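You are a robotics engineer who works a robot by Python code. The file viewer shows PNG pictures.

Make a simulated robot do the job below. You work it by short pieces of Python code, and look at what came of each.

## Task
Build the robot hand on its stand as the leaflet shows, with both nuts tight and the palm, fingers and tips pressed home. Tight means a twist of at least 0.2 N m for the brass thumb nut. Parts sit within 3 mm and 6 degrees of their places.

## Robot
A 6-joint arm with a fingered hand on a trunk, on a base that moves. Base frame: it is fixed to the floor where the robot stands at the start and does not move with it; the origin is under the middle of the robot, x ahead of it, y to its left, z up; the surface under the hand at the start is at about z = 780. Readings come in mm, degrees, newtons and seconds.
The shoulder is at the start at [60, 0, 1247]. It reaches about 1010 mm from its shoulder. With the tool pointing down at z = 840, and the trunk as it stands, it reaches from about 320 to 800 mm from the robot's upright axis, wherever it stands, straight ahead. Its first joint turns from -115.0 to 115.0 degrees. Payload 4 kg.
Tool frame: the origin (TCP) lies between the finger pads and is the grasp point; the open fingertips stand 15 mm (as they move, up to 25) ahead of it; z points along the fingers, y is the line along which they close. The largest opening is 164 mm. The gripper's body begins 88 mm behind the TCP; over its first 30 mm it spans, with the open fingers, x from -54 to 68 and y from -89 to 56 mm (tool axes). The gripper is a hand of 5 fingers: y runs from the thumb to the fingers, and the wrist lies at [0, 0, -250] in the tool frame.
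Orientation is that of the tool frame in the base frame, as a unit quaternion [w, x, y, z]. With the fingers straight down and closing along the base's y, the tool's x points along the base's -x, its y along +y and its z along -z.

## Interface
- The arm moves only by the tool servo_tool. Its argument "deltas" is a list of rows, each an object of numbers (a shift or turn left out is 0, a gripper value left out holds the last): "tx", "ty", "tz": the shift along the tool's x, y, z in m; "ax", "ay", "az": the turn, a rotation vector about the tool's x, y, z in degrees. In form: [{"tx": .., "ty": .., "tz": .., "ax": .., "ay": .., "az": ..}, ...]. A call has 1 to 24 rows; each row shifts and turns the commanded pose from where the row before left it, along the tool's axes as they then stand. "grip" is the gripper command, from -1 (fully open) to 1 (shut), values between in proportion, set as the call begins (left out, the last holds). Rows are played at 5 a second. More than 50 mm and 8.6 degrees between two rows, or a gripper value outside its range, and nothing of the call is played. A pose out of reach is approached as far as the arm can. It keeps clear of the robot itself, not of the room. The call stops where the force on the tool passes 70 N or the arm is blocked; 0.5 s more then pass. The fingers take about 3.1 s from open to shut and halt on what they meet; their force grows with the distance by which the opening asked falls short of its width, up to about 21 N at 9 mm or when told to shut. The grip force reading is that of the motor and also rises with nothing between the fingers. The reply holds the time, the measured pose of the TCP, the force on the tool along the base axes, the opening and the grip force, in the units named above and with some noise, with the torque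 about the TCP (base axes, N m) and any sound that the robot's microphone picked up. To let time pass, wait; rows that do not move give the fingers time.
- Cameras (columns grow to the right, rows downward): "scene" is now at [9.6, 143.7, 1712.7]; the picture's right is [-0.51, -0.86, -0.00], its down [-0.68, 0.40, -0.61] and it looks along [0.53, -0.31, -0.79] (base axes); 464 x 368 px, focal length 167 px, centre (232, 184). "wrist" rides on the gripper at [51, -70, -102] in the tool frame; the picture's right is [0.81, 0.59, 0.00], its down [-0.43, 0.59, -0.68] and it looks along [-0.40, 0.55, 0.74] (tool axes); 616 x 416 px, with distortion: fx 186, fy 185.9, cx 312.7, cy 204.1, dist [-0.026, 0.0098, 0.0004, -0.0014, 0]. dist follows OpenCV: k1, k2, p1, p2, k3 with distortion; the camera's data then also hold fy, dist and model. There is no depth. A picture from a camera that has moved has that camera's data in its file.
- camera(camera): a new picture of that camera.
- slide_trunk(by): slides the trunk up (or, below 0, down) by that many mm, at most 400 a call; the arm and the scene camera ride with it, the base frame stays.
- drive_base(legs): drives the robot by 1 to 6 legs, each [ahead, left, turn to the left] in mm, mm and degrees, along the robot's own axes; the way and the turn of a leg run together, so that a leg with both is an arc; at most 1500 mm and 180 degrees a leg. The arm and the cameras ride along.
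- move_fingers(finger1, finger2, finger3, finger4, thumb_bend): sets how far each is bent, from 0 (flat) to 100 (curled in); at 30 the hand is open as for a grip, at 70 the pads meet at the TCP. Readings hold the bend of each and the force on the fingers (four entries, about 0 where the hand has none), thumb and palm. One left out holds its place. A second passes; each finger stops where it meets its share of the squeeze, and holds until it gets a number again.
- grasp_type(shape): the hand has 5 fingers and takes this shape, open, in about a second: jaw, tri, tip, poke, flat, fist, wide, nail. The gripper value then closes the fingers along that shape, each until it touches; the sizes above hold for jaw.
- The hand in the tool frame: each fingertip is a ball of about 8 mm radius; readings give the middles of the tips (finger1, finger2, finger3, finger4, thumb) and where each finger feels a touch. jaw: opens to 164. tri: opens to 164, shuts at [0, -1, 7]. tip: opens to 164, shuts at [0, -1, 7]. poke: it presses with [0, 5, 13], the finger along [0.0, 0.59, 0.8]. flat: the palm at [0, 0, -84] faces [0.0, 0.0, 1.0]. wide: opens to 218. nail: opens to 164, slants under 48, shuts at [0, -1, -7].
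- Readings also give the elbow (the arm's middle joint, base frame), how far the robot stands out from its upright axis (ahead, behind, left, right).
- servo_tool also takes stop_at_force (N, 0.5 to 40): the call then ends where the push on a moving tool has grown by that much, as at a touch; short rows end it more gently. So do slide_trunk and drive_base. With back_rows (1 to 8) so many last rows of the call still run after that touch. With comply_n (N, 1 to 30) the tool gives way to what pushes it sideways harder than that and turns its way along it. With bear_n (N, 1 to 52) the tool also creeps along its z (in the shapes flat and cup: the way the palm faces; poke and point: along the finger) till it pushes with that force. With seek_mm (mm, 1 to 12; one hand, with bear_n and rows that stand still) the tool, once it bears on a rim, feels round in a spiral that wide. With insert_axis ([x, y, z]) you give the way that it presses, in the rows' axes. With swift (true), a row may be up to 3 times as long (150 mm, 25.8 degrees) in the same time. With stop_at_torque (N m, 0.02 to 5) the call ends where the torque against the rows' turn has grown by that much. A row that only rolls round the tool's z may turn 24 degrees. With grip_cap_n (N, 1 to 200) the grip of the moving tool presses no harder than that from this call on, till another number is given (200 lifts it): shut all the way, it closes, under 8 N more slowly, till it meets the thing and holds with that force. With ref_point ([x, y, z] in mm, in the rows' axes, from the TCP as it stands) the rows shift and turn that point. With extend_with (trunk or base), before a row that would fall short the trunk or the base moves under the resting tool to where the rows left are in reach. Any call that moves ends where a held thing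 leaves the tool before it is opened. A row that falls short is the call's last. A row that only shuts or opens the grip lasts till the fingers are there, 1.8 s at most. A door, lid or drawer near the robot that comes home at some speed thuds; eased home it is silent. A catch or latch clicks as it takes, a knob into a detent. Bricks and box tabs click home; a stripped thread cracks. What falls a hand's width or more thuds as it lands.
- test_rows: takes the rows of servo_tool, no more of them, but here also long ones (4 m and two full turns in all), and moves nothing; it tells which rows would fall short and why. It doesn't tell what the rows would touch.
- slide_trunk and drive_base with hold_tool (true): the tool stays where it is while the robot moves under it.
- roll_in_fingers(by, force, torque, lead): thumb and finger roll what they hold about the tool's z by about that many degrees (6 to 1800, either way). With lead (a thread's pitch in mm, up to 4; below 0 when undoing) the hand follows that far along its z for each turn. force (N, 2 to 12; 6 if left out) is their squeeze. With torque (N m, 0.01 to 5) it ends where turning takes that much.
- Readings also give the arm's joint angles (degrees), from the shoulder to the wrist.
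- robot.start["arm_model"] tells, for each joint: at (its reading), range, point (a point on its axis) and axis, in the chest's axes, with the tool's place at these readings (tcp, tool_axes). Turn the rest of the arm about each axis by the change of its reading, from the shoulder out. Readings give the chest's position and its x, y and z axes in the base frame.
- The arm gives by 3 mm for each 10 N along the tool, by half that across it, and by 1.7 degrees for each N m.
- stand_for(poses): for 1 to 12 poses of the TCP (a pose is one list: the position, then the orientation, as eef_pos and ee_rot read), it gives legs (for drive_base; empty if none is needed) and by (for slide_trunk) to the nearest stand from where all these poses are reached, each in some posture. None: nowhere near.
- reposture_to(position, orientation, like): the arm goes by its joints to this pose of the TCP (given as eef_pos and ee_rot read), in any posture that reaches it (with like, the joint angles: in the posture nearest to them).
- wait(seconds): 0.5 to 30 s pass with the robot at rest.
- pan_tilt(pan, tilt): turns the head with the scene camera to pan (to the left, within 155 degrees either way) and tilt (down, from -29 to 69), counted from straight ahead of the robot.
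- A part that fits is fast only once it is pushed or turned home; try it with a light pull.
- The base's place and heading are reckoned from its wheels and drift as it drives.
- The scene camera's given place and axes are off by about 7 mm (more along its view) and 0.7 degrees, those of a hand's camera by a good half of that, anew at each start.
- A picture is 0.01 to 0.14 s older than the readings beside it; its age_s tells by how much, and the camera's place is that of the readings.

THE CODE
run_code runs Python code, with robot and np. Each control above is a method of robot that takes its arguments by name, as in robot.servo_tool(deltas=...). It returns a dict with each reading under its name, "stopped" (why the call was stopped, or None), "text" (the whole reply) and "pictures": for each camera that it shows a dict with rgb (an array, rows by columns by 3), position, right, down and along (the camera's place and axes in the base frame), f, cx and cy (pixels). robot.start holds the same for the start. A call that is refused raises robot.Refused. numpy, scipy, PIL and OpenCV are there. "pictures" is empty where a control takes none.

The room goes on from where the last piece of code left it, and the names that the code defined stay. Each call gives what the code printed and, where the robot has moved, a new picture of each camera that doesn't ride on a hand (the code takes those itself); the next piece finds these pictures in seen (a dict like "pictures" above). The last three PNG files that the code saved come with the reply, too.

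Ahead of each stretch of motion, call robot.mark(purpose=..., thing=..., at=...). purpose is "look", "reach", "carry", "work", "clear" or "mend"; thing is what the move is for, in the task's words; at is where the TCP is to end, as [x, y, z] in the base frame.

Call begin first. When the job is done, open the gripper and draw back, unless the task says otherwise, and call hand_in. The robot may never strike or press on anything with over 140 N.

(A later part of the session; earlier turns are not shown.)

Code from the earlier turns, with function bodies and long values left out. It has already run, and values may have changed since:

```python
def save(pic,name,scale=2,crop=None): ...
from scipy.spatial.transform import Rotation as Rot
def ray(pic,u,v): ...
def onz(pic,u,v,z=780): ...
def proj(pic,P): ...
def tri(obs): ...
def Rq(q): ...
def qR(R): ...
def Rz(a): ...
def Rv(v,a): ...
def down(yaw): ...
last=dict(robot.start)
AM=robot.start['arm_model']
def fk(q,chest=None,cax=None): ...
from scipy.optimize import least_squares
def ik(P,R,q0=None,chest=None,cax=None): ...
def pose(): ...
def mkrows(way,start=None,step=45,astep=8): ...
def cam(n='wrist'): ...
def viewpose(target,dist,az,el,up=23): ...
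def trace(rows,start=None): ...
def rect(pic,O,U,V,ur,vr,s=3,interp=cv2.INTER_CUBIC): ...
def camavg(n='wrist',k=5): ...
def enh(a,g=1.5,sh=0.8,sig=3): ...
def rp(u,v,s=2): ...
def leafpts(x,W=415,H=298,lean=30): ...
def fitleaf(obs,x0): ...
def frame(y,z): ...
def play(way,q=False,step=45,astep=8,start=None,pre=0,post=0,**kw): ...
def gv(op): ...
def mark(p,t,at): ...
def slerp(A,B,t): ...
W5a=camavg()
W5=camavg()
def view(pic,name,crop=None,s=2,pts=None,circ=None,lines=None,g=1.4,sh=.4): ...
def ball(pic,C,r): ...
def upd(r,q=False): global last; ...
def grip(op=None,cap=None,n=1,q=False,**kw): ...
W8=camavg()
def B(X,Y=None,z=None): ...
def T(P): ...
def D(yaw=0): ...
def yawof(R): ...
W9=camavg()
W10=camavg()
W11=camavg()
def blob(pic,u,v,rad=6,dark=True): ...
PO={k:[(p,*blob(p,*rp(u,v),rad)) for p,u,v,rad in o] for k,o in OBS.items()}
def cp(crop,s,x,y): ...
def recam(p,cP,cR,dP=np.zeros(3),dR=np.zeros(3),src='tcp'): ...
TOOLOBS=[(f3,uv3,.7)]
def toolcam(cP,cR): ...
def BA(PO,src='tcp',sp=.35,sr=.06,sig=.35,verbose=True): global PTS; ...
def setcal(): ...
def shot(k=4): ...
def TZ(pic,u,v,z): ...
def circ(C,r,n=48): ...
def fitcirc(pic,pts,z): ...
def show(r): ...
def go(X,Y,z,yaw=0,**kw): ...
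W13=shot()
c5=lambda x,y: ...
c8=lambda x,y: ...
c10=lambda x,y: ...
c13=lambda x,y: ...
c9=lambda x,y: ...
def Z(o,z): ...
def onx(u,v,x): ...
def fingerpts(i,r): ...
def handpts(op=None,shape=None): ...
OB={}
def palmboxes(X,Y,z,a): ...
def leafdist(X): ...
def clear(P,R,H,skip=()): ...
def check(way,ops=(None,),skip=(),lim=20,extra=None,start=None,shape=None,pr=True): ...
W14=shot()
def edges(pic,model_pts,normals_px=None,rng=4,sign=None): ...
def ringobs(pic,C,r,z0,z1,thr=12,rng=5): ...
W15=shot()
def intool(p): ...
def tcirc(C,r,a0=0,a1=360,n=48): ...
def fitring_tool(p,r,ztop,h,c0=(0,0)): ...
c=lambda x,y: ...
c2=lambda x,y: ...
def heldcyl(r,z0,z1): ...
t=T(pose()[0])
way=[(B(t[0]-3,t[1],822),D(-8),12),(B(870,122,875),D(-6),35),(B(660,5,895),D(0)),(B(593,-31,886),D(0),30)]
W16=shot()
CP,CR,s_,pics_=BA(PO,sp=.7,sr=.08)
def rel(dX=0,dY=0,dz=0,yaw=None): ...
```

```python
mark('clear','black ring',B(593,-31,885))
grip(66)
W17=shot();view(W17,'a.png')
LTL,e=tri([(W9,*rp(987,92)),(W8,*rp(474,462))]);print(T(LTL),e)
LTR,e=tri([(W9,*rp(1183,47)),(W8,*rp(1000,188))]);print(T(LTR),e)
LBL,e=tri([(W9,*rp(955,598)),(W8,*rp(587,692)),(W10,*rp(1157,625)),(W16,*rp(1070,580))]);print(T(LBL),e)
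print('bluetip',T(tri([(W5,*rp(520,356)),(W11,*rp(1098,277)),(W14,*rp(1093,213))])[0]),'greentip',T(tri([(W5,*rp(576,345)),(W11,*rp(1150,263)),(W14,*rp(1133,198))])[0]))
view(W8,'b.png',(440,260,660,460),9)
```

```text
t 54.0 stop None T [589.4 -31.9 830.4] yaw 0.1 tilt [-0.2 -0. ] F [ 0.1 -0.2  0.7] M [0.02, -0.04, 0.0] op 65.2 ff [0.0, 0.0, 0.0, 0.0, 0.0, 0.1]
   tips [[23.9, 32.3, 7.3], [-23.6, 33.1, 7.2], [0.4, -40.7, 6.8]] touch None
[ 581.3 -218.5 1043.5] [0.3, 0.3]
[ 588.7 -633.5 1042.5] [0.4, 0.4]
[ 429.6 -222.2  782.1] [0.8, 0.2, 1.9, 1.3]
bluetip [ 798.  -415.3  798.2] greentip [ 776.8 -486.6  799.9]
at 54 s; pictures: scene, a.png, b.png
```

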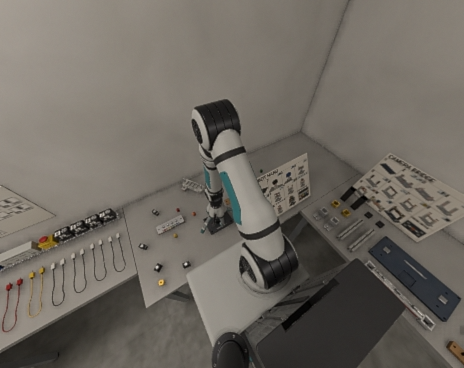

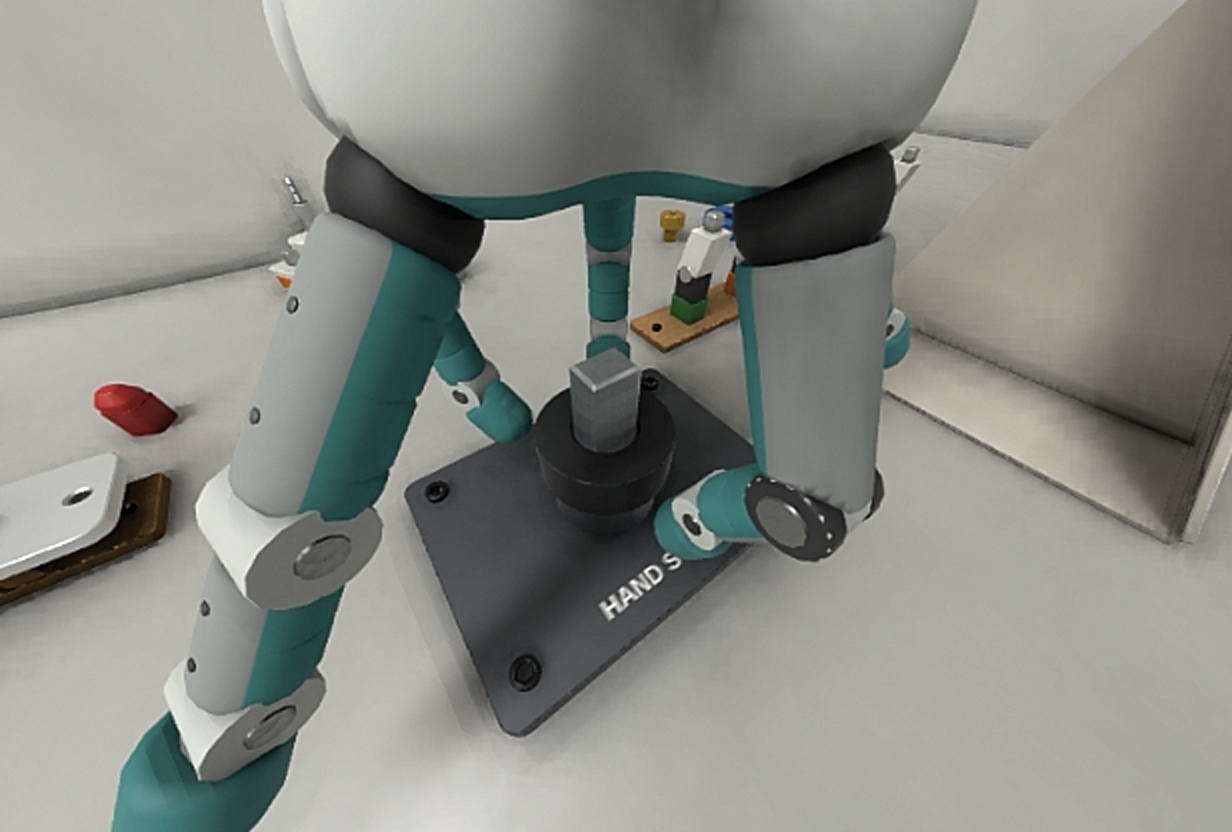

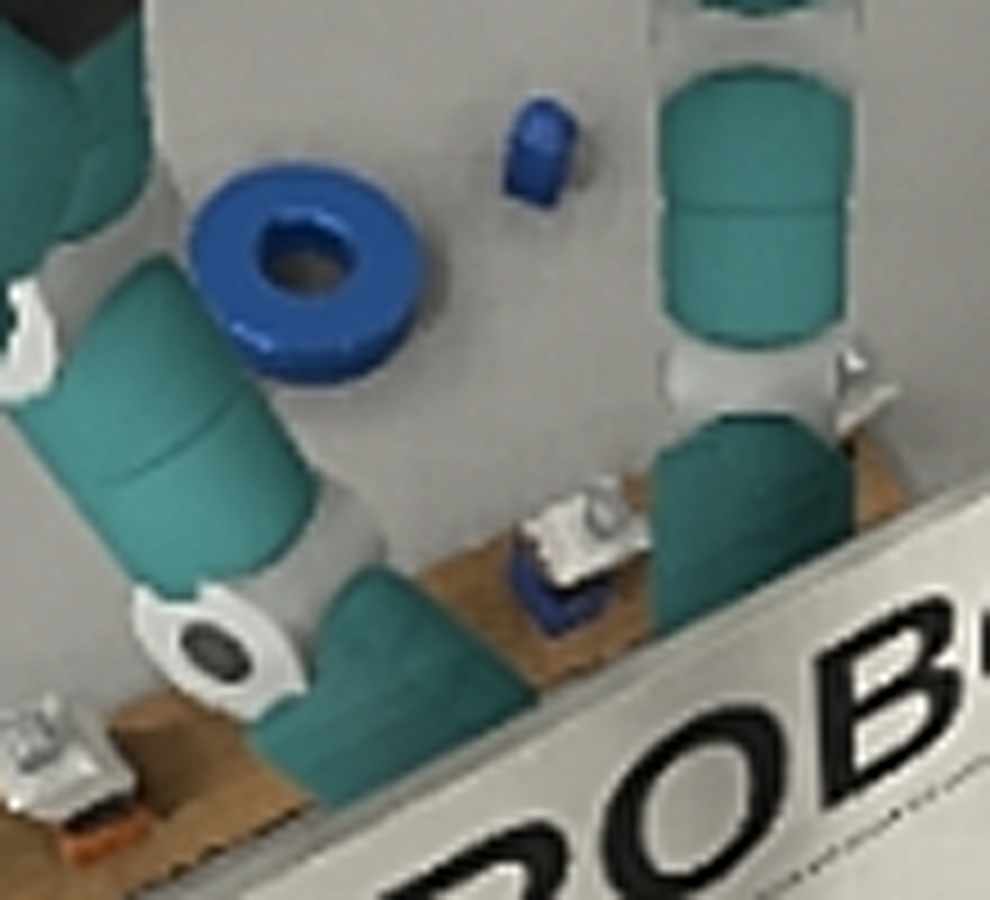

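```python
def leafdist(X):
    O=np.array([429.6,-221,780]);u=np.array([.018,-1,0]);v=np.array([.5,.009,.866]);d=X-O;a=np.clip(d@u,0,418);b=np.clip(d@v,0,305);return np.linalg.norm(d-a[:,None]*u-b[:,None]*v,axis=1)-3
def handpts(op=None,shape=None):
    shape=shape or last['shape']
    rs=[np.hypot(*f[:2]) for f in last['fingertips']] if op is None else [(119 if (i in(0,3) and shape!='jaw') else op/2+8) for i in range(5)]
    o=sum([fingerpts(i,r) for i,r in enumerate(rs)],[])
    if shape!='jaw':
        for r in (90,105,119): o+=fingerpts(0,r)+fingerpts(3,r)
    o+=[[0,0,z,58,5] for z in(-140,-180,-220,-260,-320)]+[[53,-73,-118,24,6]]
    return np.array(o)
def forearm(P,R):
    q,e=ik(P,R);Tm=np.eye(4)
    for i in (0,1):
        Rr=Rv(AM['axis'][i],q[i]-AM['at'][i]);p=np.array(AM['point'][i]);M=np.eye(4);M[:3,:3]=Rr;M[:3,3]=p-Rr@p;Tm=Tm@M
    E=np.array(last['chest axes']).T@(Tm[:3,:3]@np.array(AM['point'][3])+Tm[:3,3])+last['chest position'];Wr=P-R[:,2]*250
    X=T(np.array([E*(1-t)+Wr*t for t in np.linspace(0,1,15)]));return round(float((leafdist(X)-70).min())),q.round().tolist(),e
OB['bluetip']=(798,-415,780,803,8,8,0);OB['greentip']=(777,-487,780,805,8,8,0);OB['boss']=(593,-31,780,832,22,22,0)
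c=lambda x,y:cp((440,260),9,x,y)
print(fitcirc(W8,[c(*p) for p in ((188,245),(225,185),(300,162),(385,190),(425,265),(390,335),(315,355),(235,328))],793))
OB['bluering']=(791,-340,780,794,23,23,0)
t=T(pose()[0])
way=[(B(t[0]+2,t[1],884),D(0),20),(B(740,-110,895),D(0)),(B(785,-320,870),D(0)),(B(791,-340,826),D(0),25)]
check(way,ops=(66,74),lim=40)
for w in way: print(forearm(w[0],w[1]))
check([(B(791,-340,796),D(0))],start=(B(791,-340,826),D(0)),ops=(72,),lim=40)
```

```text
(array([ 790.9, -340.7,   29.4]), np.float64(0.53))
clearance {'boss': (-0.9, 'f2'), 'post': (13.4, 'th'), 'bluering': (18.9, 'f3'), 'bluetip': (22.7, 'f4'), 'rackf': (26.9, 'th'), 'nut2': (27.6, 'f2'), 'stand': (31.2, 'f2'), 'greentip': (35.4, 'f4')}
(134, [2.0, 34.0, 0.0, 132.0, 0.0, 14.0, -2.0], 0.0)
(143, [10.0, 45.0, 0.0, 103.0, 0.0, 32.0, -10.0], 0.0)
(122, [28.0, 61.0, 0.0, 75.0, 0.0, 44.0, -28.0], 0.0)
(96, [30.0, 68.0, 0.0, 68.0, 0.0, 44.0, -30.0], 0.0)
clearance {'bluering': (4.2, 'f2'), 'bluetip': (16.3, 'f4'), 'rackf': (17.8, 'th'), 'nut2': (21.0, 'f2'), 'greentip': (21.2, 'f4'), 'rack': (37.0, 'th')}
at 54 s; pictures: none, as the robot has not moved
```

```python
mark('reach','blue ring',B(791,-340,796))
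play(way[:2],grip=gv(74))
W18=shot();view(W18,'a.png')
play(way[2:])
W19=shot();view(W19,'b.png',lines=[circ((790.9,-340.7,793),29.4),circ((790.9,-340.7,780),29.4)])
```

```text
t 56.0 stop None T [ 741.5 -112.8  896. ] yaw 0.1 tilt [-0.2 -0. ] F [ 0.   0.9 -0.8] M [-0.04, 0.01, -0.03] op 73.1 ff [0.1, 0.1, 0.0, 0.0, 0.0, 0.0]
t 58.4 stop None T [ 790.6 -337.9  825.9] yaw 0.1 tilt [ 0.2 -0.1] F [ 0.5  0.4 -0.8] M [0.03, 0.01, 0.0] op 73.1 ff [0.1, 0.1, 0.0, 0.0, 0.0, 0.0]
at 58 s; pictures: scene, a.png, b.png
```

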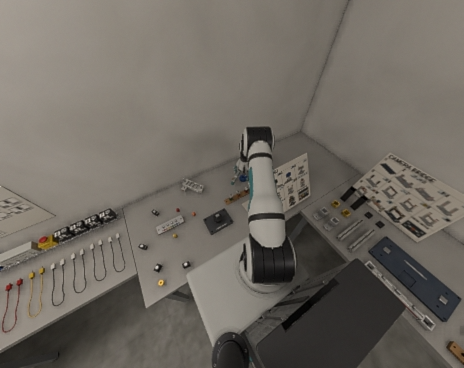

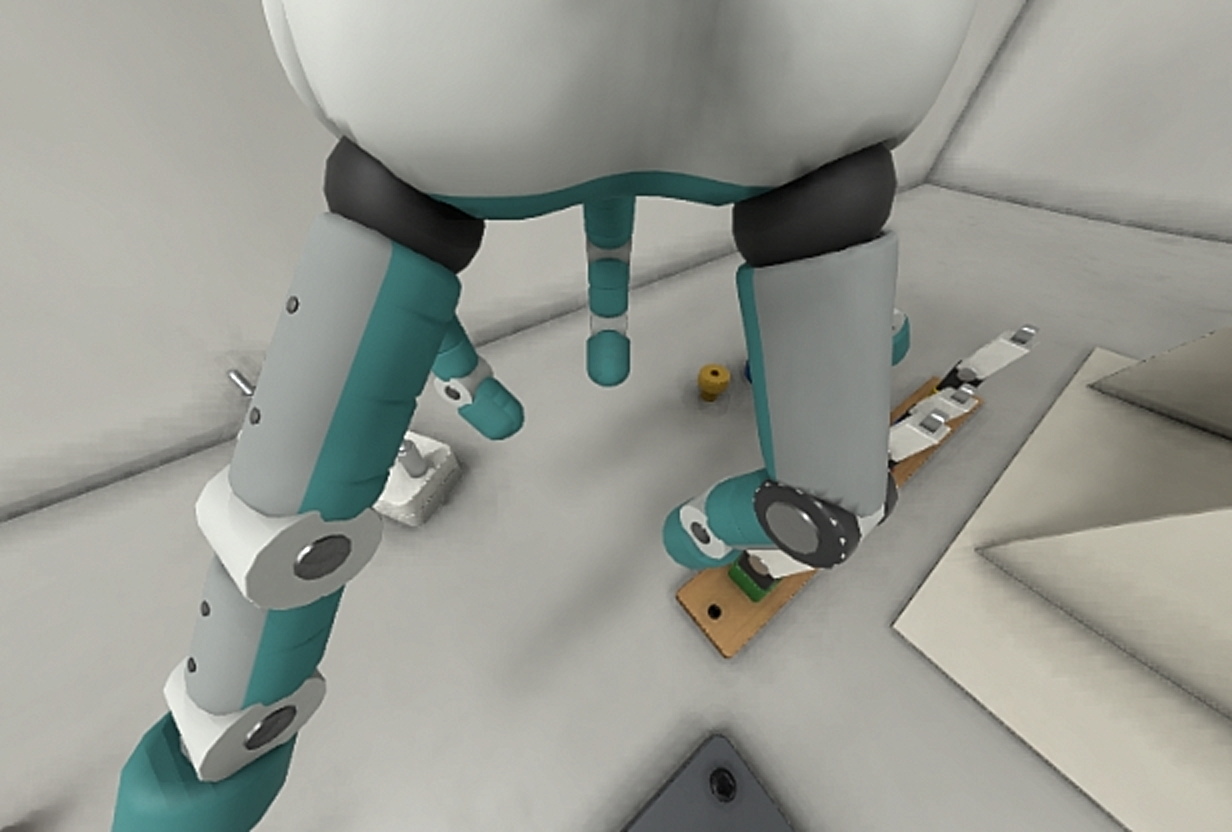

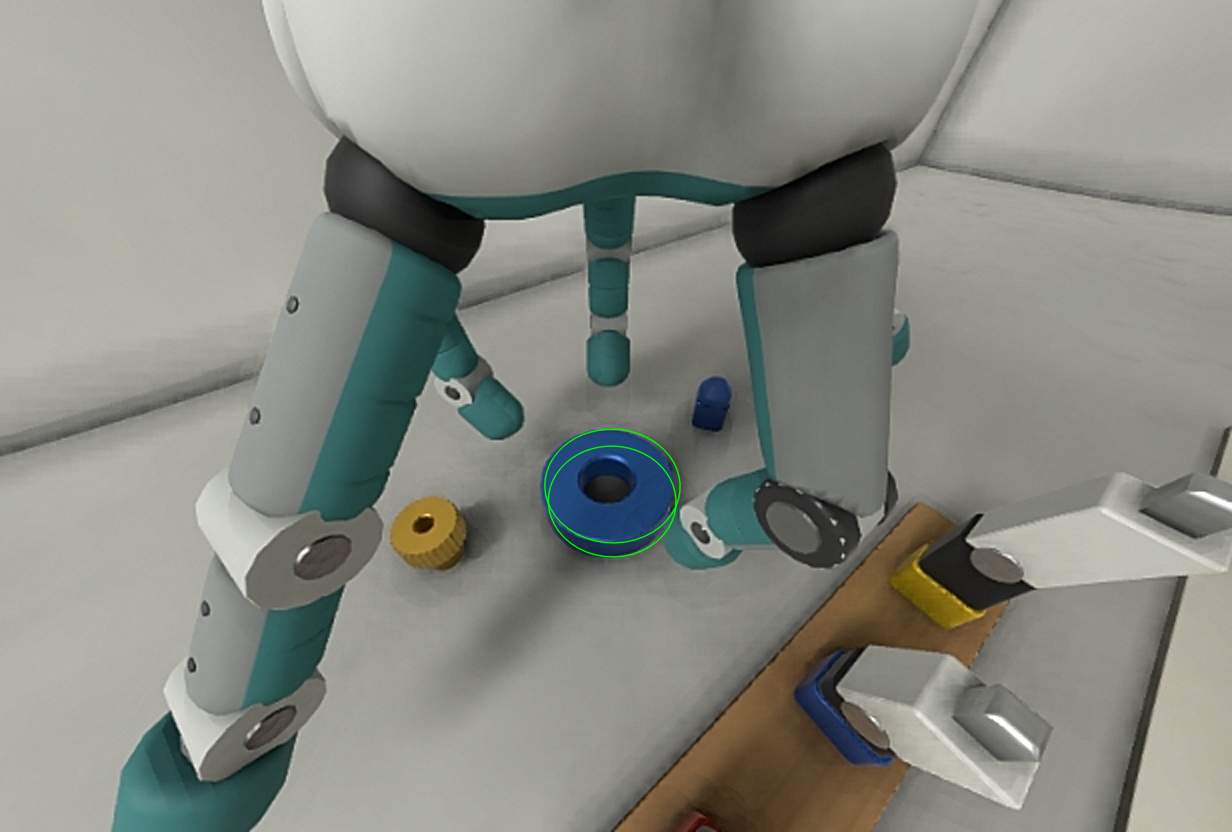

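```python
def fitring(p,C,r,z0,z1):
    x=np.array([*C,r],float)
    for it in range(2):
        e=ringobs(p,x[:2],x[2],z0,z1,thr=6,rng=4-2*it)
        f=lambda x:np.concatenate([np.hypot(*(np.array([T(onz(p,*u,z))[:2] for u in ee])-x[:2]).T)-x[2] for ee,z in zip(e,(z1,z0))])
        s=least_squares(f,x,loss='soft_l1',f_scale=.2);x=s.x
    return x
for h in (12,13,14): x=fitring(W19,(791,-339.5),29.4,780.5,780.5+h);print(h,x)
x=fitring(W19,(791,-339.5),29.4,780.5,793.5)
go(x[0],x[1],796.5,0,step=8,stop_at_force=3)
grip(cap=12)
W20=shot();view(W20,'a.png',(440,300,800,620),6)
```

```text
12 [ 792.  -338.9   29.6]
13 [ 791.7 -338.6   29.2]
14 [ 791.4 -338.2   28.8]
t 60.4 stop stopped in row 4: the force on the tool changed by as much as was asked; the commanded pose now lies on the row's line, as far along as the tool got T [ 792.9 -337.   796.2] yaw 0.1 tilt [ 0.3 -0. ] F [-1.2  0.1  1.4] M [0.06, -0.04, -0.01] op 73.1 ff [0.1, 1.3, 0.1, 0.1, 0.1, 0.1]
t 62.1 stop None T [ 793.  -337.2  795.7] yaw 0.1 tilt [ 0.2 -0.1] F [0.1 0.1 1. ] M [-0.03, -0.05, 0.0] op 53.7 ff [0.0, 7.1, 8.1, 0.0, 11.7, 0.0]
   tips [[19.7, 28.5, 5.9], [-19.9, 28.0, 6.2], [-0.1, -33.6, 6.1]] touch [None, [16.9, 22.5, 6.7], [-17.6, 24.1, 6.7], None, [-0.6, -28.7, 6.4]]
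at 62 s; pictures: scene, a.png
```

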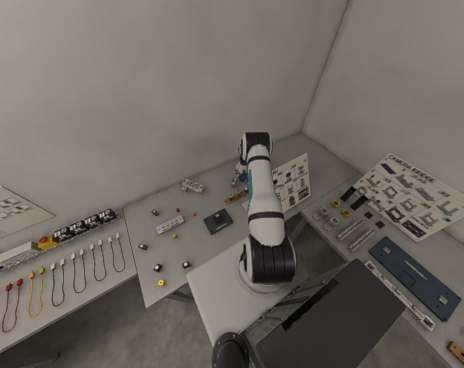

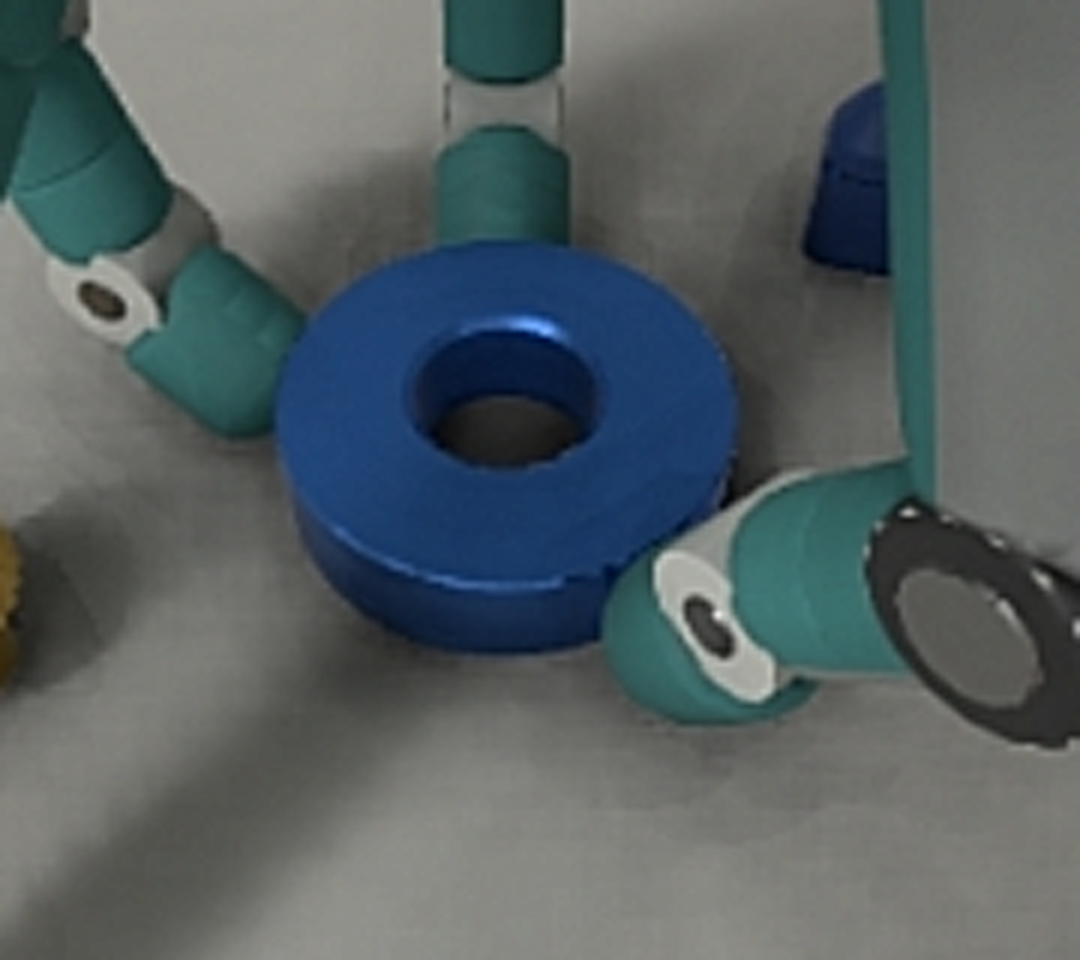

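```python
del OB['bluering']
t=T(pose()[0])
way=[(B(t[0],t[1],820),D(0),12),(B(785,-300,878),D(0),35),(B(735,-115,895),D(0)),(B(625,-40,890),D(0)),(B(593,-32,882),D(0),20)]
check(way,extra=heldcyl(29,1,15),lim=25)
mark('carry','blue ring',B(593,-32,846))
play(way)
W21=shot();view(W21,'a.png')
for zt in (0,1,2): print(zt,np.round(fitring_tool(W21,29,zt,13.5)[0],2).tolist())
print(last['fingertips'])
```

```text
clearance {'post': (10.6, 'held'), 'bluetip': (14.8, 'f4'), 'nut2': (22.2, 'f1'), 'greentip': (23.4, 'f4')}
t 66.2 stop None T [593.6 -32.1 883.8] yaw -0.3 tilt [-0.3  0. ] F [-0.1 -0.2 -1.4] M [-0.01, -0.0, -0.01] op 53.5 ff [0.0, 6.7, 7.3, 0.0, 11.4, 0.0]
0 [-0.4, 0.44, 28.52]
1 [-0.88, 1.18, 28.83]
2 [-1.36, 1.82, 29.13]
[[88.6, -28.5, 5.0], [19.6, 26.8, 6.1], [-19.9, 28.0, 6.2], [-94.0, -29.7, 3.4], [-0.1, -33.6, 6.1]]
at 66 s; pictures: scene, a.png
```

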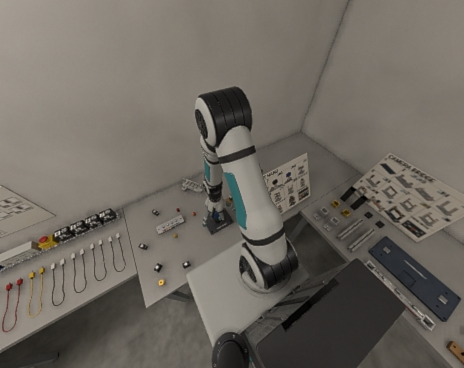

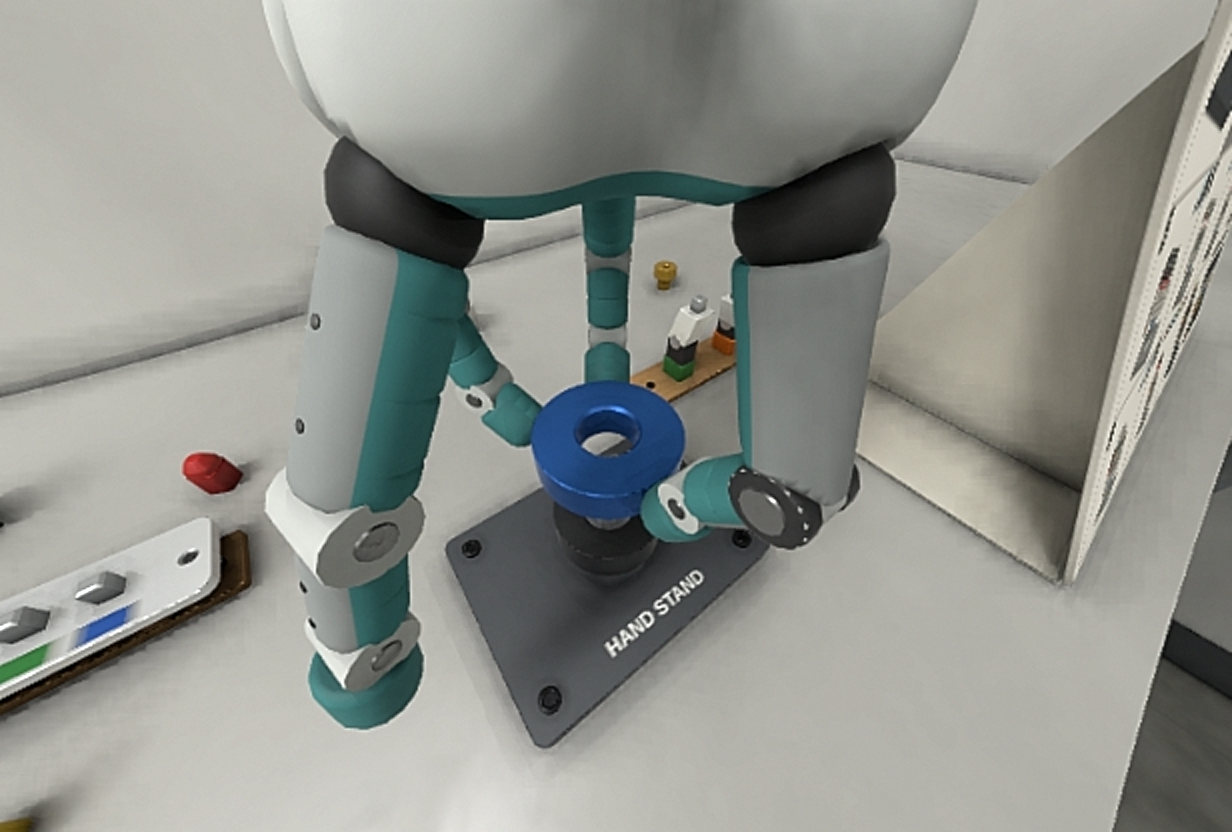

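```python
def screwobs(p,keys):
    o={}
    for k in keys:
        X=B(PTS[k]);u,v=proj(p,X)[0];d=(X-p['position'])@p['along'];rad=186*(6.3 if k!='rack' else 4.5)/d+1.2
        o[k]=blob(p,u,v,rad)
    return o
for p,keys in ((W17,('sBL','sFL','rack')),(W18,('sBR','rack')),(W21,('sBL','sFL','sFR','rack'))):
    for k,uv in screwobs(p,keys).items(): PO[k].append((p,*uv))
PO['nut2']+=[(W18,*rp(715,373)),(W19,*rp(424,522)),(W21,*rp(666,265))]
PO['blueR']+=[(W19,*proj(W19,B(791.7,-338.6,793.5))[0])]
CP,CR,s_,pics_=BA(PO,sp=.7,sr=.08);setcal()
def locate(p,obs,pr=True):
    def f(x):
        q=recam(p,CP,CR,x[:3],x[3:]);return np.r_[np.concatenate([(proj(q,B(PTS[k]))[0]-uv)/.25 for k,uv in obs.items()]),x[:3]/1.2,x[3:]/.1]
    s=least_squares(f,np.zeros(6));x=s.x;q=recam(p,CP,CR,x[:3],x[3:]);q['tcpfit']=(p['tcp'][0]+x[:3],Rot.from_rotvec(x[3:],degrees=True).as_matrix()@p['tcp'][1])
    if pr: print('fit T',np.round(T(q['tcpfit'][0]),2).tolist(),'shift',T(x[:3]),'rot',np.round(T(x[3:]),2).tolist(),'res',np.round(s.fun[:-6]*.25,1))
    return q
SC=np.mean([PTS[k] for k in('sBL','sFL','sFR','sBR')],0);print('stand centre',np.round(SC,2).tolist())
for p,keys in ((W16,('sBL','sFL','sFR','rack')),(W17,('sBL','sFL','rack')),(W21,('sBL','sFL','sFR','rack'))): q=locate(p,screwobs(p,keys))
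print(np.round(fitring_tool(W21,29,.5,13.5)[0],2).tolist())
def box(C,hx,hy,a=0):
    return np.array([B(np.array(C)+Rz(a)@[x*hx,y*hy,0]) for x,y in((1,1),(1,-1),(-1,-1),(-1,1),(1,1))])
q=locate(W17,screwobs(W17,('sBL','sFL','rack')),False)
view(q,'a.png',(520,330,700,540),10,lines=[box((SC[0],SC[1],860),7,9),circ((SC[0],SC[1],832),26)],g=1.8)
```

```text
tcp cost 26.0 n 99 dP [1.1, -2.96, -1.59] [0.78, 0.93, 1.02] dR [-0.2, 0.4, -0.18] [0.12, 0.1, 0.08]
{'sBR': [635.2, -93.8, 790.4], 'sFR': [551.3, -94.4, 789.9], 'sBL': [634.6, 30.5, 790.5], 'sFL': [550.4, 29.8, 790.4], 'rack': [683.6, -141.4, 784.6], 'nut2': [808.8, -269.4, 803.6], 'studR': [833.8, -106.6, 846.8], 'TR': [565.9, -687.7, 1043.0], 'TL': [590.7, -271.5, 1043.9], 'blueR': [791.0, -339.7, 793.4], 'blackC': [909.1, 134.4, 799.2]}
stand centre [592.87, -31.95, 790.29]
fit T [593.09, -29.16, 886.75] shift [0.1 0.4 0. ] rot [0.01, -0.01, 0.0] res [ 0.1  0.  -0.1 -0.   0.1  0.  -0.1 -0. ]
fit T [590.93, -31.77, 829.82] shift [ 1.5  0.1 -0.6] rot [-0.0, -0.01, 0.06] res [-0.  -0.  -0.   0.   0.2  0. ]
fit T [593.19, -31.67, 884.56] shift [-0.4  0.4  0.8] rot [-0.07, -0.07, -0.06] res [-0.1 -0.1  0.  -0.   0.3 -0.2 -0.4  0.5]
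[-0.68, 0.74, 28.71]
at 66 s; pictures: a.png
```

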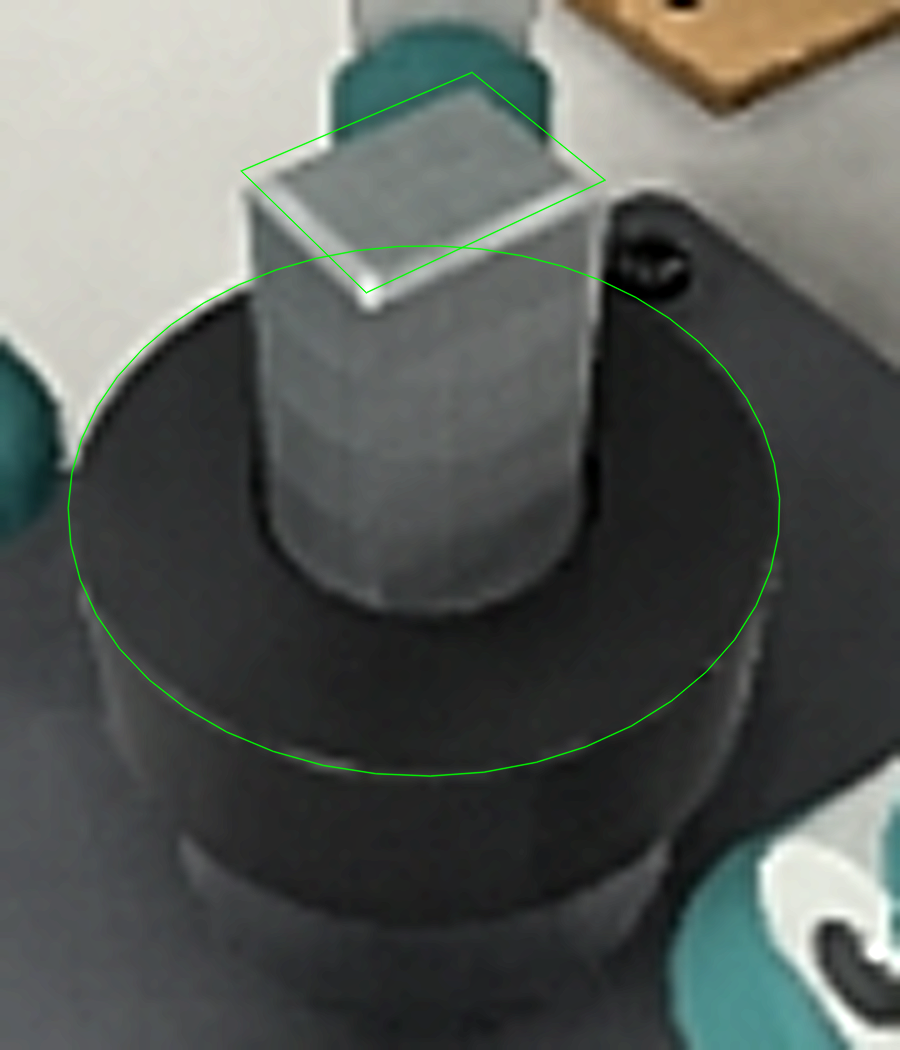

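```python
play([(*rel(-.4,.4,-6,0),4),(*rel(-.4,.4,-18,0),3),(*rel(-.4,.4,-43,0),5)],stop_at_force=4)
W22=shot();q=locate(W22,screwobs(W22,('sBL','sFL','rack')));view(W22,'a.png',(440,300,800,620),5)
```

```text
t 67.6 stop stopped in row 4: the force on the tool changed by as much as was asked; the commanded pose now lies on the row's line, as far along as the tool got T [593.  -31.2 875.5] yaw 0.2 tilt [0.2 0.3] F [-0.4  1.   1. ] M [0.01, -0.0, 0.03] op 53.4 ff [0.0, 7.0, 7.3, 0.1, 12.2, 0.1]
fit T [593.02, -30.67, 876.38] shift [0.1 0.6 0.9] rot [0.01, -0.01, -0.04] res [-0.1  0.2  0.1 -0.1 -0.   0. ]
at 68 s; pictures: scene, a.png
```

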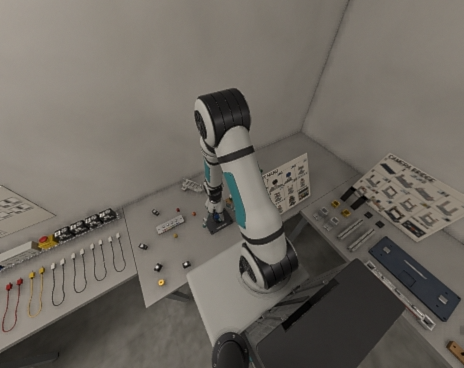

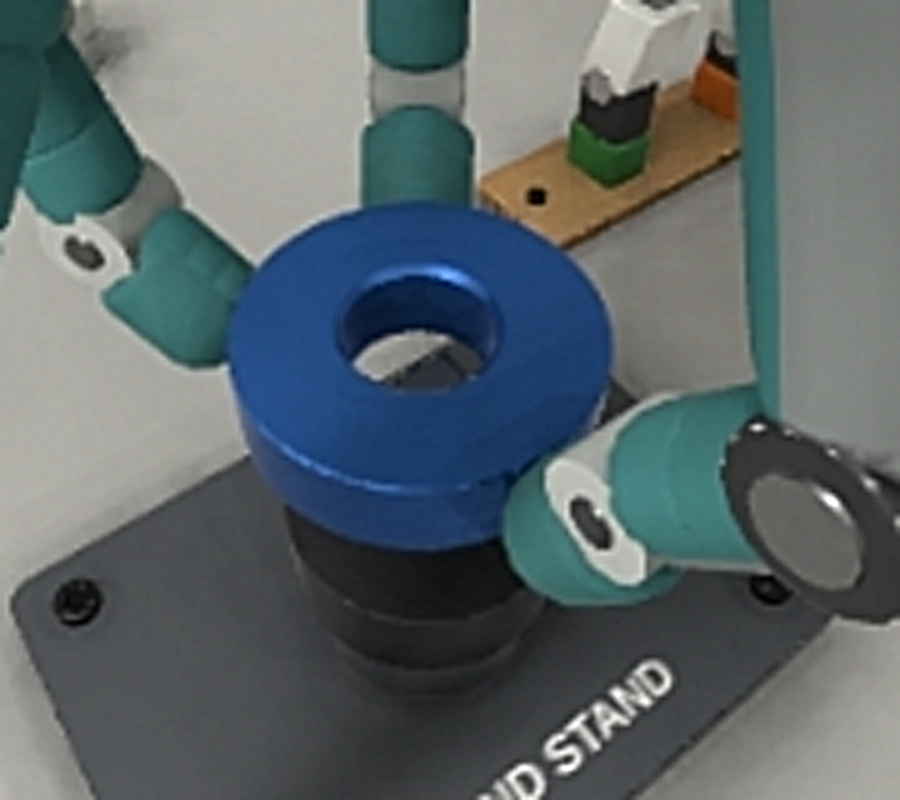

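```python
r=upd(robot.servo_tool(deltas=[{'tx':0.}]*2,bear_n=5,seek_mm=3));print(r['text'])
W22=shot();q=locate(W22,screwobs(W22,('sBL','sFL','rack')));view(W22,'a.png',(440,300,800,620),5)
```

```text
t 77.8 stop stopped in row 2: it sank and bears again, or is held from two sides; the commanded pose is now the measured one T [591.6 -30.5 849.3] yaw 0.1 tilt [ 0.  -1.5] F [-1.2  0.7  1.3] M [0.03, 0.01, 0.01] op 54.3 ff [0.0, 7.6, 6.4, 0.0, 12.4, 0.0]
time: 77.8
eef_pos: [523.3, -277.7, 849.3]
ee_rot: [0.007, 0.843, 0.538, -0.011]
ft_force: [-0.8, 0.8, -0.4]
mean force: [-0.81, 1.18, 1.34]
torque: [0.03, 0.0, 0.01]
opening: 54.3
gripper_force: 12.3
shape: tip
bend: [27.0, 58.0, 58.0, 23.0, 57.0]
finger forces: [0.0, 7.6, 6.4, 0.0, 12.4, 0.0]
fingertips: [[88.6, -28.5, 5.0], [19.6, 26.8, 6.1], [-19.9, 26.9, 6.4], [-94.0, -29.7, 3.4], [-0.1, -33.6, 6.1]]
touch: [-, [17.6, 22.3, 6.3], [-16.3, 22.6, 5.5], -, [-0.1, -28.7, 6.2]]
joint angles: [0.9, 40.1, 0.0, 130.0, -8.7, 9.9, 7.6]
elbow: [428.1, -222.5, 1493.3]
joints allow a turn about the tool's z of: [170.0, -180.0]
the tool went since the first touch: [-1.4, 1.0, -27.1]
trunk travel left (down, up): [-775.0, 215.0]
robot x, y, heading: [140.6, -86.2, -24.8]
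stands out: [492.0, 352.0, 319.0, 308.0]
chest position: [143.6, -85.8, 1246.3]
chest axes: [[0.9067, -0.4218, -0.0013], [0.4218, 0.9067, -0.0008], [0.0015, 0.0002, 1.0]]
head pan, tilt: [-30.7, 52.3]
stopped in row 2: it sank and bears again, or is held from two sides; the commanded pose is now the measured one
fit T [591.05, -30.0, 849.01] shift [-0.6  0.5 -0.3] rot [0.02, 0.0, -0.0] res [-0.1  0.1  0.  -0.1  0.1 -0. ]
at 78 s; pictures: scene, a.png
```

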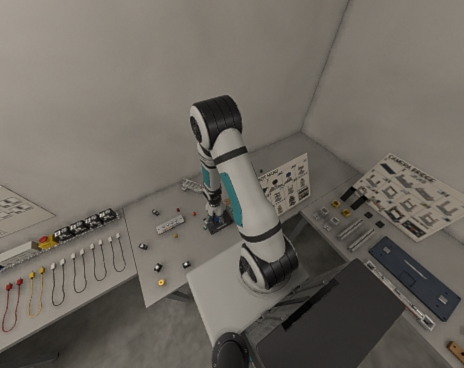

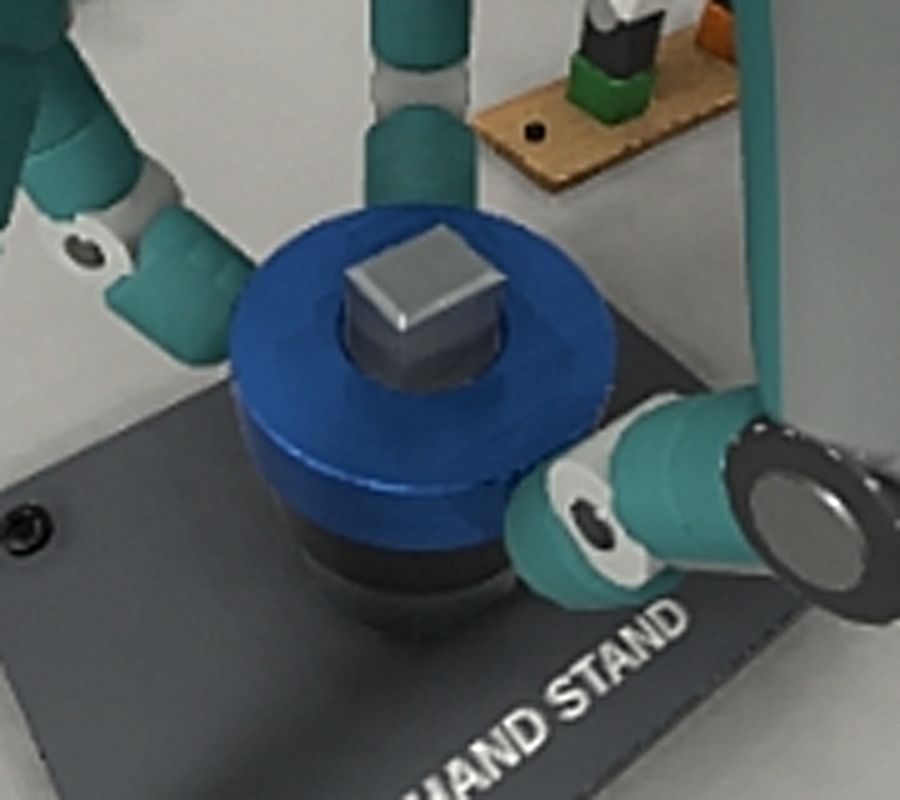

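```python
mark('clear','blue ring',B(593,-31,885))
grip(72)
W23=shot();q=locate(W23,screwobs(W23,('sBL','sFL','rack')))
view(W23,'a.png',(520,350,700,560),10,g=1.8);view(W17,'b.png',(560,340,660,410),16,g=1.8);view(W23,'c.png',(560,370,660,440),16,g=1.8)
```

```text
t 79.5 stop None T [591.3 -30.2 849. ] yaw 0.1 tilt [-0.1 -1.6] F [-0.3  0.2  0.5] M [-0.01, -0.04, 0.0] op 72.1 ff [0.1, 0.1, 0.0, 0.0, 0.0, 0.0]
   tips [[26.6, 34.9, 6.6], [-26.0, 34.5, 7.2], [-0.2, -43.6, 6.6]] touch None
fit T [590.82, -29.82, 848.78] shift [-0.5  0.4 -0.2] rot [0.04, 0.0, 0.02] res [-0.1  0.2 -0.  -0.1  0.2 -0.1]
at 79 s; pictures: scene, a.png, b.png, c.png
```

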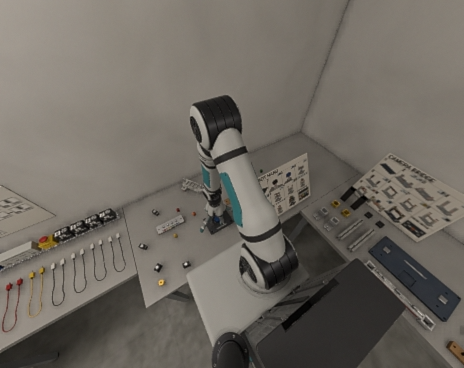

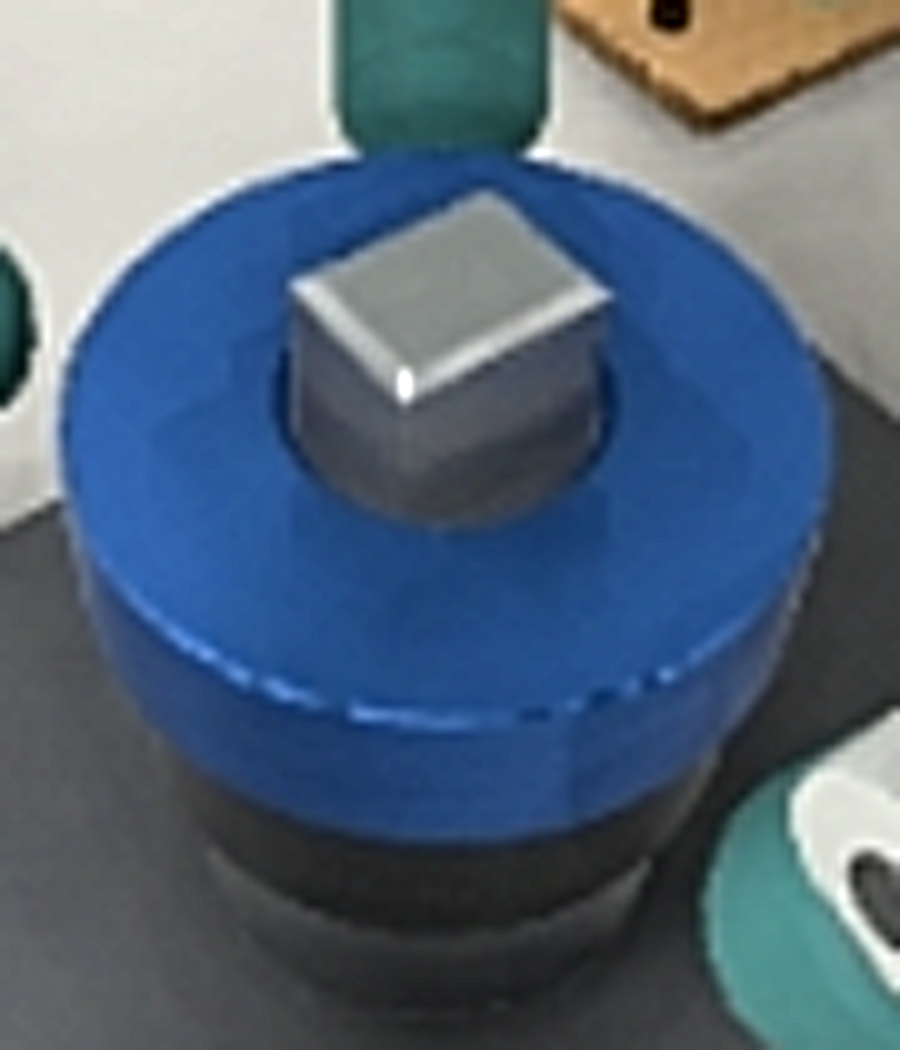

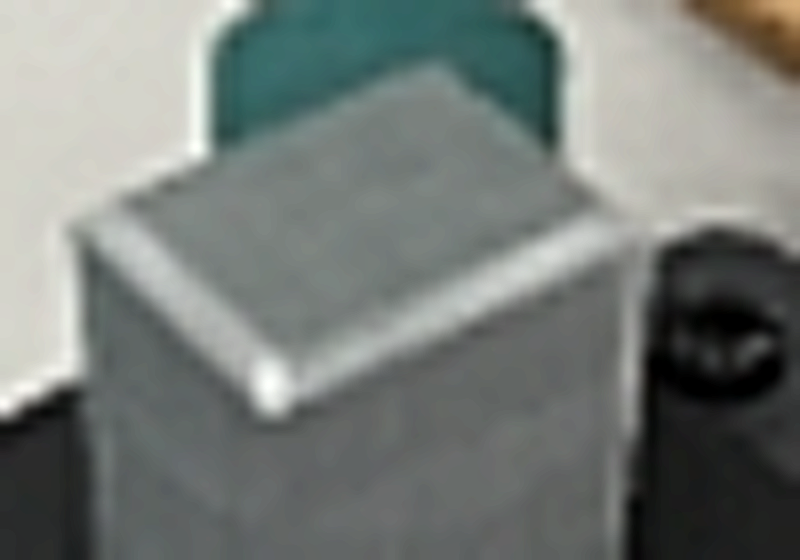

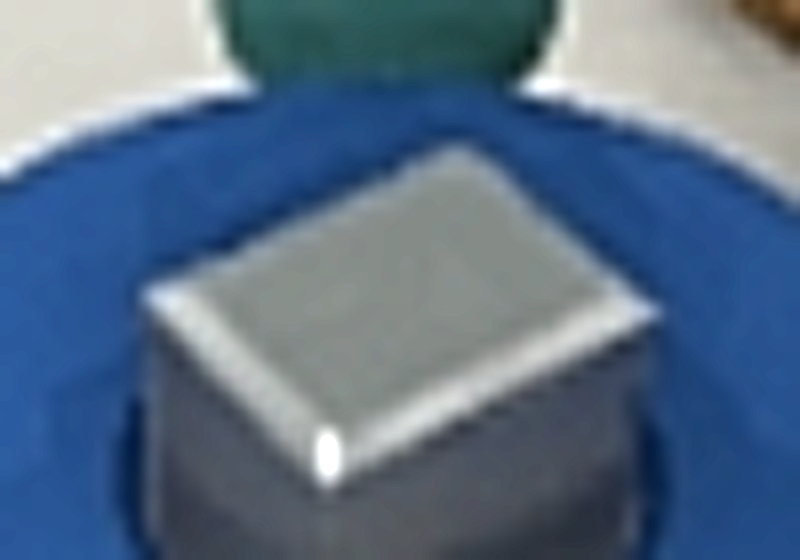

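```python
a17=lambda x,y:(W17,*cp((560,340),16,x,y));a23=lambda x,y:(W23,*cp((560,370),16,x,y));a9=lambda x,y:(W9,*cp((470,450),8,x,y));a5=lambda x,y:(W5a,*cp((310,540),8,x,y))
PO['pBL']=[a17(75,232),a23(143,298),a9(473,288),a5(277,380)];PO['pFR']=[a17(645,240),a23(660,312),a9(627,290),a5(381,398)];PO['pFL']=[a17(272,415),a23(328,488),a9(532,352),a5(293,442)]
for k,uv in screwobs(W23,('sBL','sFL','rack')).items(): PO[k].append((W23,*uv))
CP,CR,s_,pics_=BA(PO,sp=.7,sr=.08);setcal()
print('post',(PTS['pBL']+PTS['pFR'])/2,'screws',np.mean([PTS[k] for k in('sBL','sFL','sFR','sBR')],0))
print('stand yaw',np.degrees(np.arctan2(*((PTS['sBL']+PTS['sFL']-PTS['sBR']-PTS['sFR'])[:2]*[-1,1]))),np.degrees(np.arctan2(*(PTS['sBL']+PTS['sBR']-PTS['sFL']-PTS['sFR'])[1::-1])))
# palm now
print('studL',T(tri([(W14,*rp(688,240)),(W18,*rp(232,374)),(W17,*rp(288,179))])[0]),'studR',TZ(W14,972,266,846.5))
view(W14,'a.png',(630,220,1000,440),6)
```

```text
tcp cost 30.1 n 120 dP [1.16, -3.02, -1.66] [0.77, 0.92, 1.02] dR [-0.2, 0.39, -0.18] [0.12, 0.1, 0.08]
{'sBR': [635.2, -93.8, 790.6], 'sFR': [551.2, -94.4, 790.1], 'sBL': [634.5, 30.5, 790.5], 'sFL': [550.4, 29.8, 790.7], 'rack': [683.5, -141.4, 784.9], 'nut2': [808.7, -269.4, 803.8], 'studR': [833.7, -106.6, 847.0], 'TR': [565.8, -687.7, 1043.1], 'TL': [590.7, -271.5, 1044.0], 'blueR': [790.9, -339.6, 793.6], 'blackC': [909.1, 134.3, 799.1], 'pBL': [599.1, -22.7, 859.0], 'pFR': [584.8, -40.1, 860.0], 'pFL': [585.8, -23.2, 858.7]}
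post [592.  -31.4 859.5] screws [592.8 -32.  790.5]
stand yaw 0.3408762308315133 0.4524836939900708
studL [959.   30.8 848. ] studR [848.9 -47.5 846.5]
at 79 s; pictures: a.png
```

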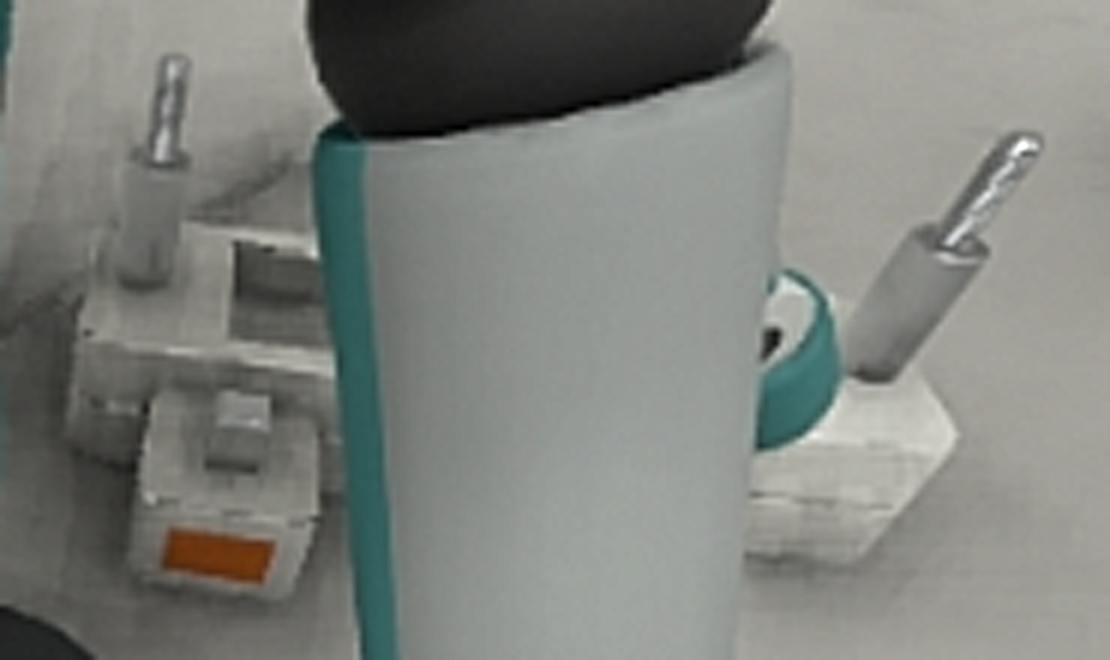

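```python
POST=np.array([592.0,-31.4,860]);SY=0.4
def palmboxes(X,Y,z,a):
    c,s=np.cos(np.radians(a)),np.sin(np.radians(a));f=lambda x,y:(X+c*x-s*y,Y+s*x+c*y)
    OB['palm']=(X,Y,z,z+24.5,22,77,a);OB['studL']=(*f(0,67.5),z,z+67,4.5,4.5,a);OB['studR']=(*f(0,-67.5),z,z+67,4.5,4.5,a);OB['tblock']=(*f(-37,47),z,z+28,16,15,a)
palmboxes(904,-8.3,780.5,-54.6);OB['boss']=(592,-31.4,780,847,21,21,0)
t=T(pose()[0])
way=[(B(t[0]+1,t[1],884),D(0),20),(B(760,-15,900),D(-30)),(B(880,-5,885),D(-54.6)),(B(900,-7,842),D(-54.6),25)]
check(way,ops=(72,64),lim=30)
check([(B(904,-8.3,797.5),D(-54.6))],start=(way[-1][0],way[-1][1]),ops=(64,),lim=30)
```

```text
clearance {'boss': (2.4, 'f3'), 'wall': (10.3, 'f1'), 'post': (12.3, 'th'), 'studL': (17.7, 'f1'), 'studR': (19.7, 'f4'), 'palm': (22.8, 'f2'), 'tblock': (25.3, 'f1')}
clearance {'palm': (-1.7, 'f1'), 'studL': (4.1, 'f1'), 'studR': (4.1, 'f4'), 'wall': (6.3, 'f1'), 'tblock': (10.2, 'f1')}
at 79 s; pictures: none, as the robot has not moved
```

```python
mark('reach','palm',B(904,-8.3,797.5))
play(way[:3],grip=gv(64))
W24=shot();view(W24,'a.png')
play(way[3:])
W25=shot();view(W25,'b.png')
```

```text
t 82.0 stop None T [879.1  -4.2 883.1] yaw -54.7 tilt [-0.2  0. ] F [ 0.6 -0.5  0.1] M [-0.01, 0.04, 0.0] op 65.6 ff [0.0, 0.0, 0.0, 0.0, 0.0, 0.0]
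t 82.8 stop None T [900.5  -8.9 844.5] yaw -54.4 tilt [0.1 0.1] F [-1.2 -0.1  0.2] M [-0.01, 0.0, -0.03] op 65.6 ff [0.0, 0.1, 0.0, 0.0, 0.0, 0.0]
at 83 s; pictures: scene, a.png, b.png
```

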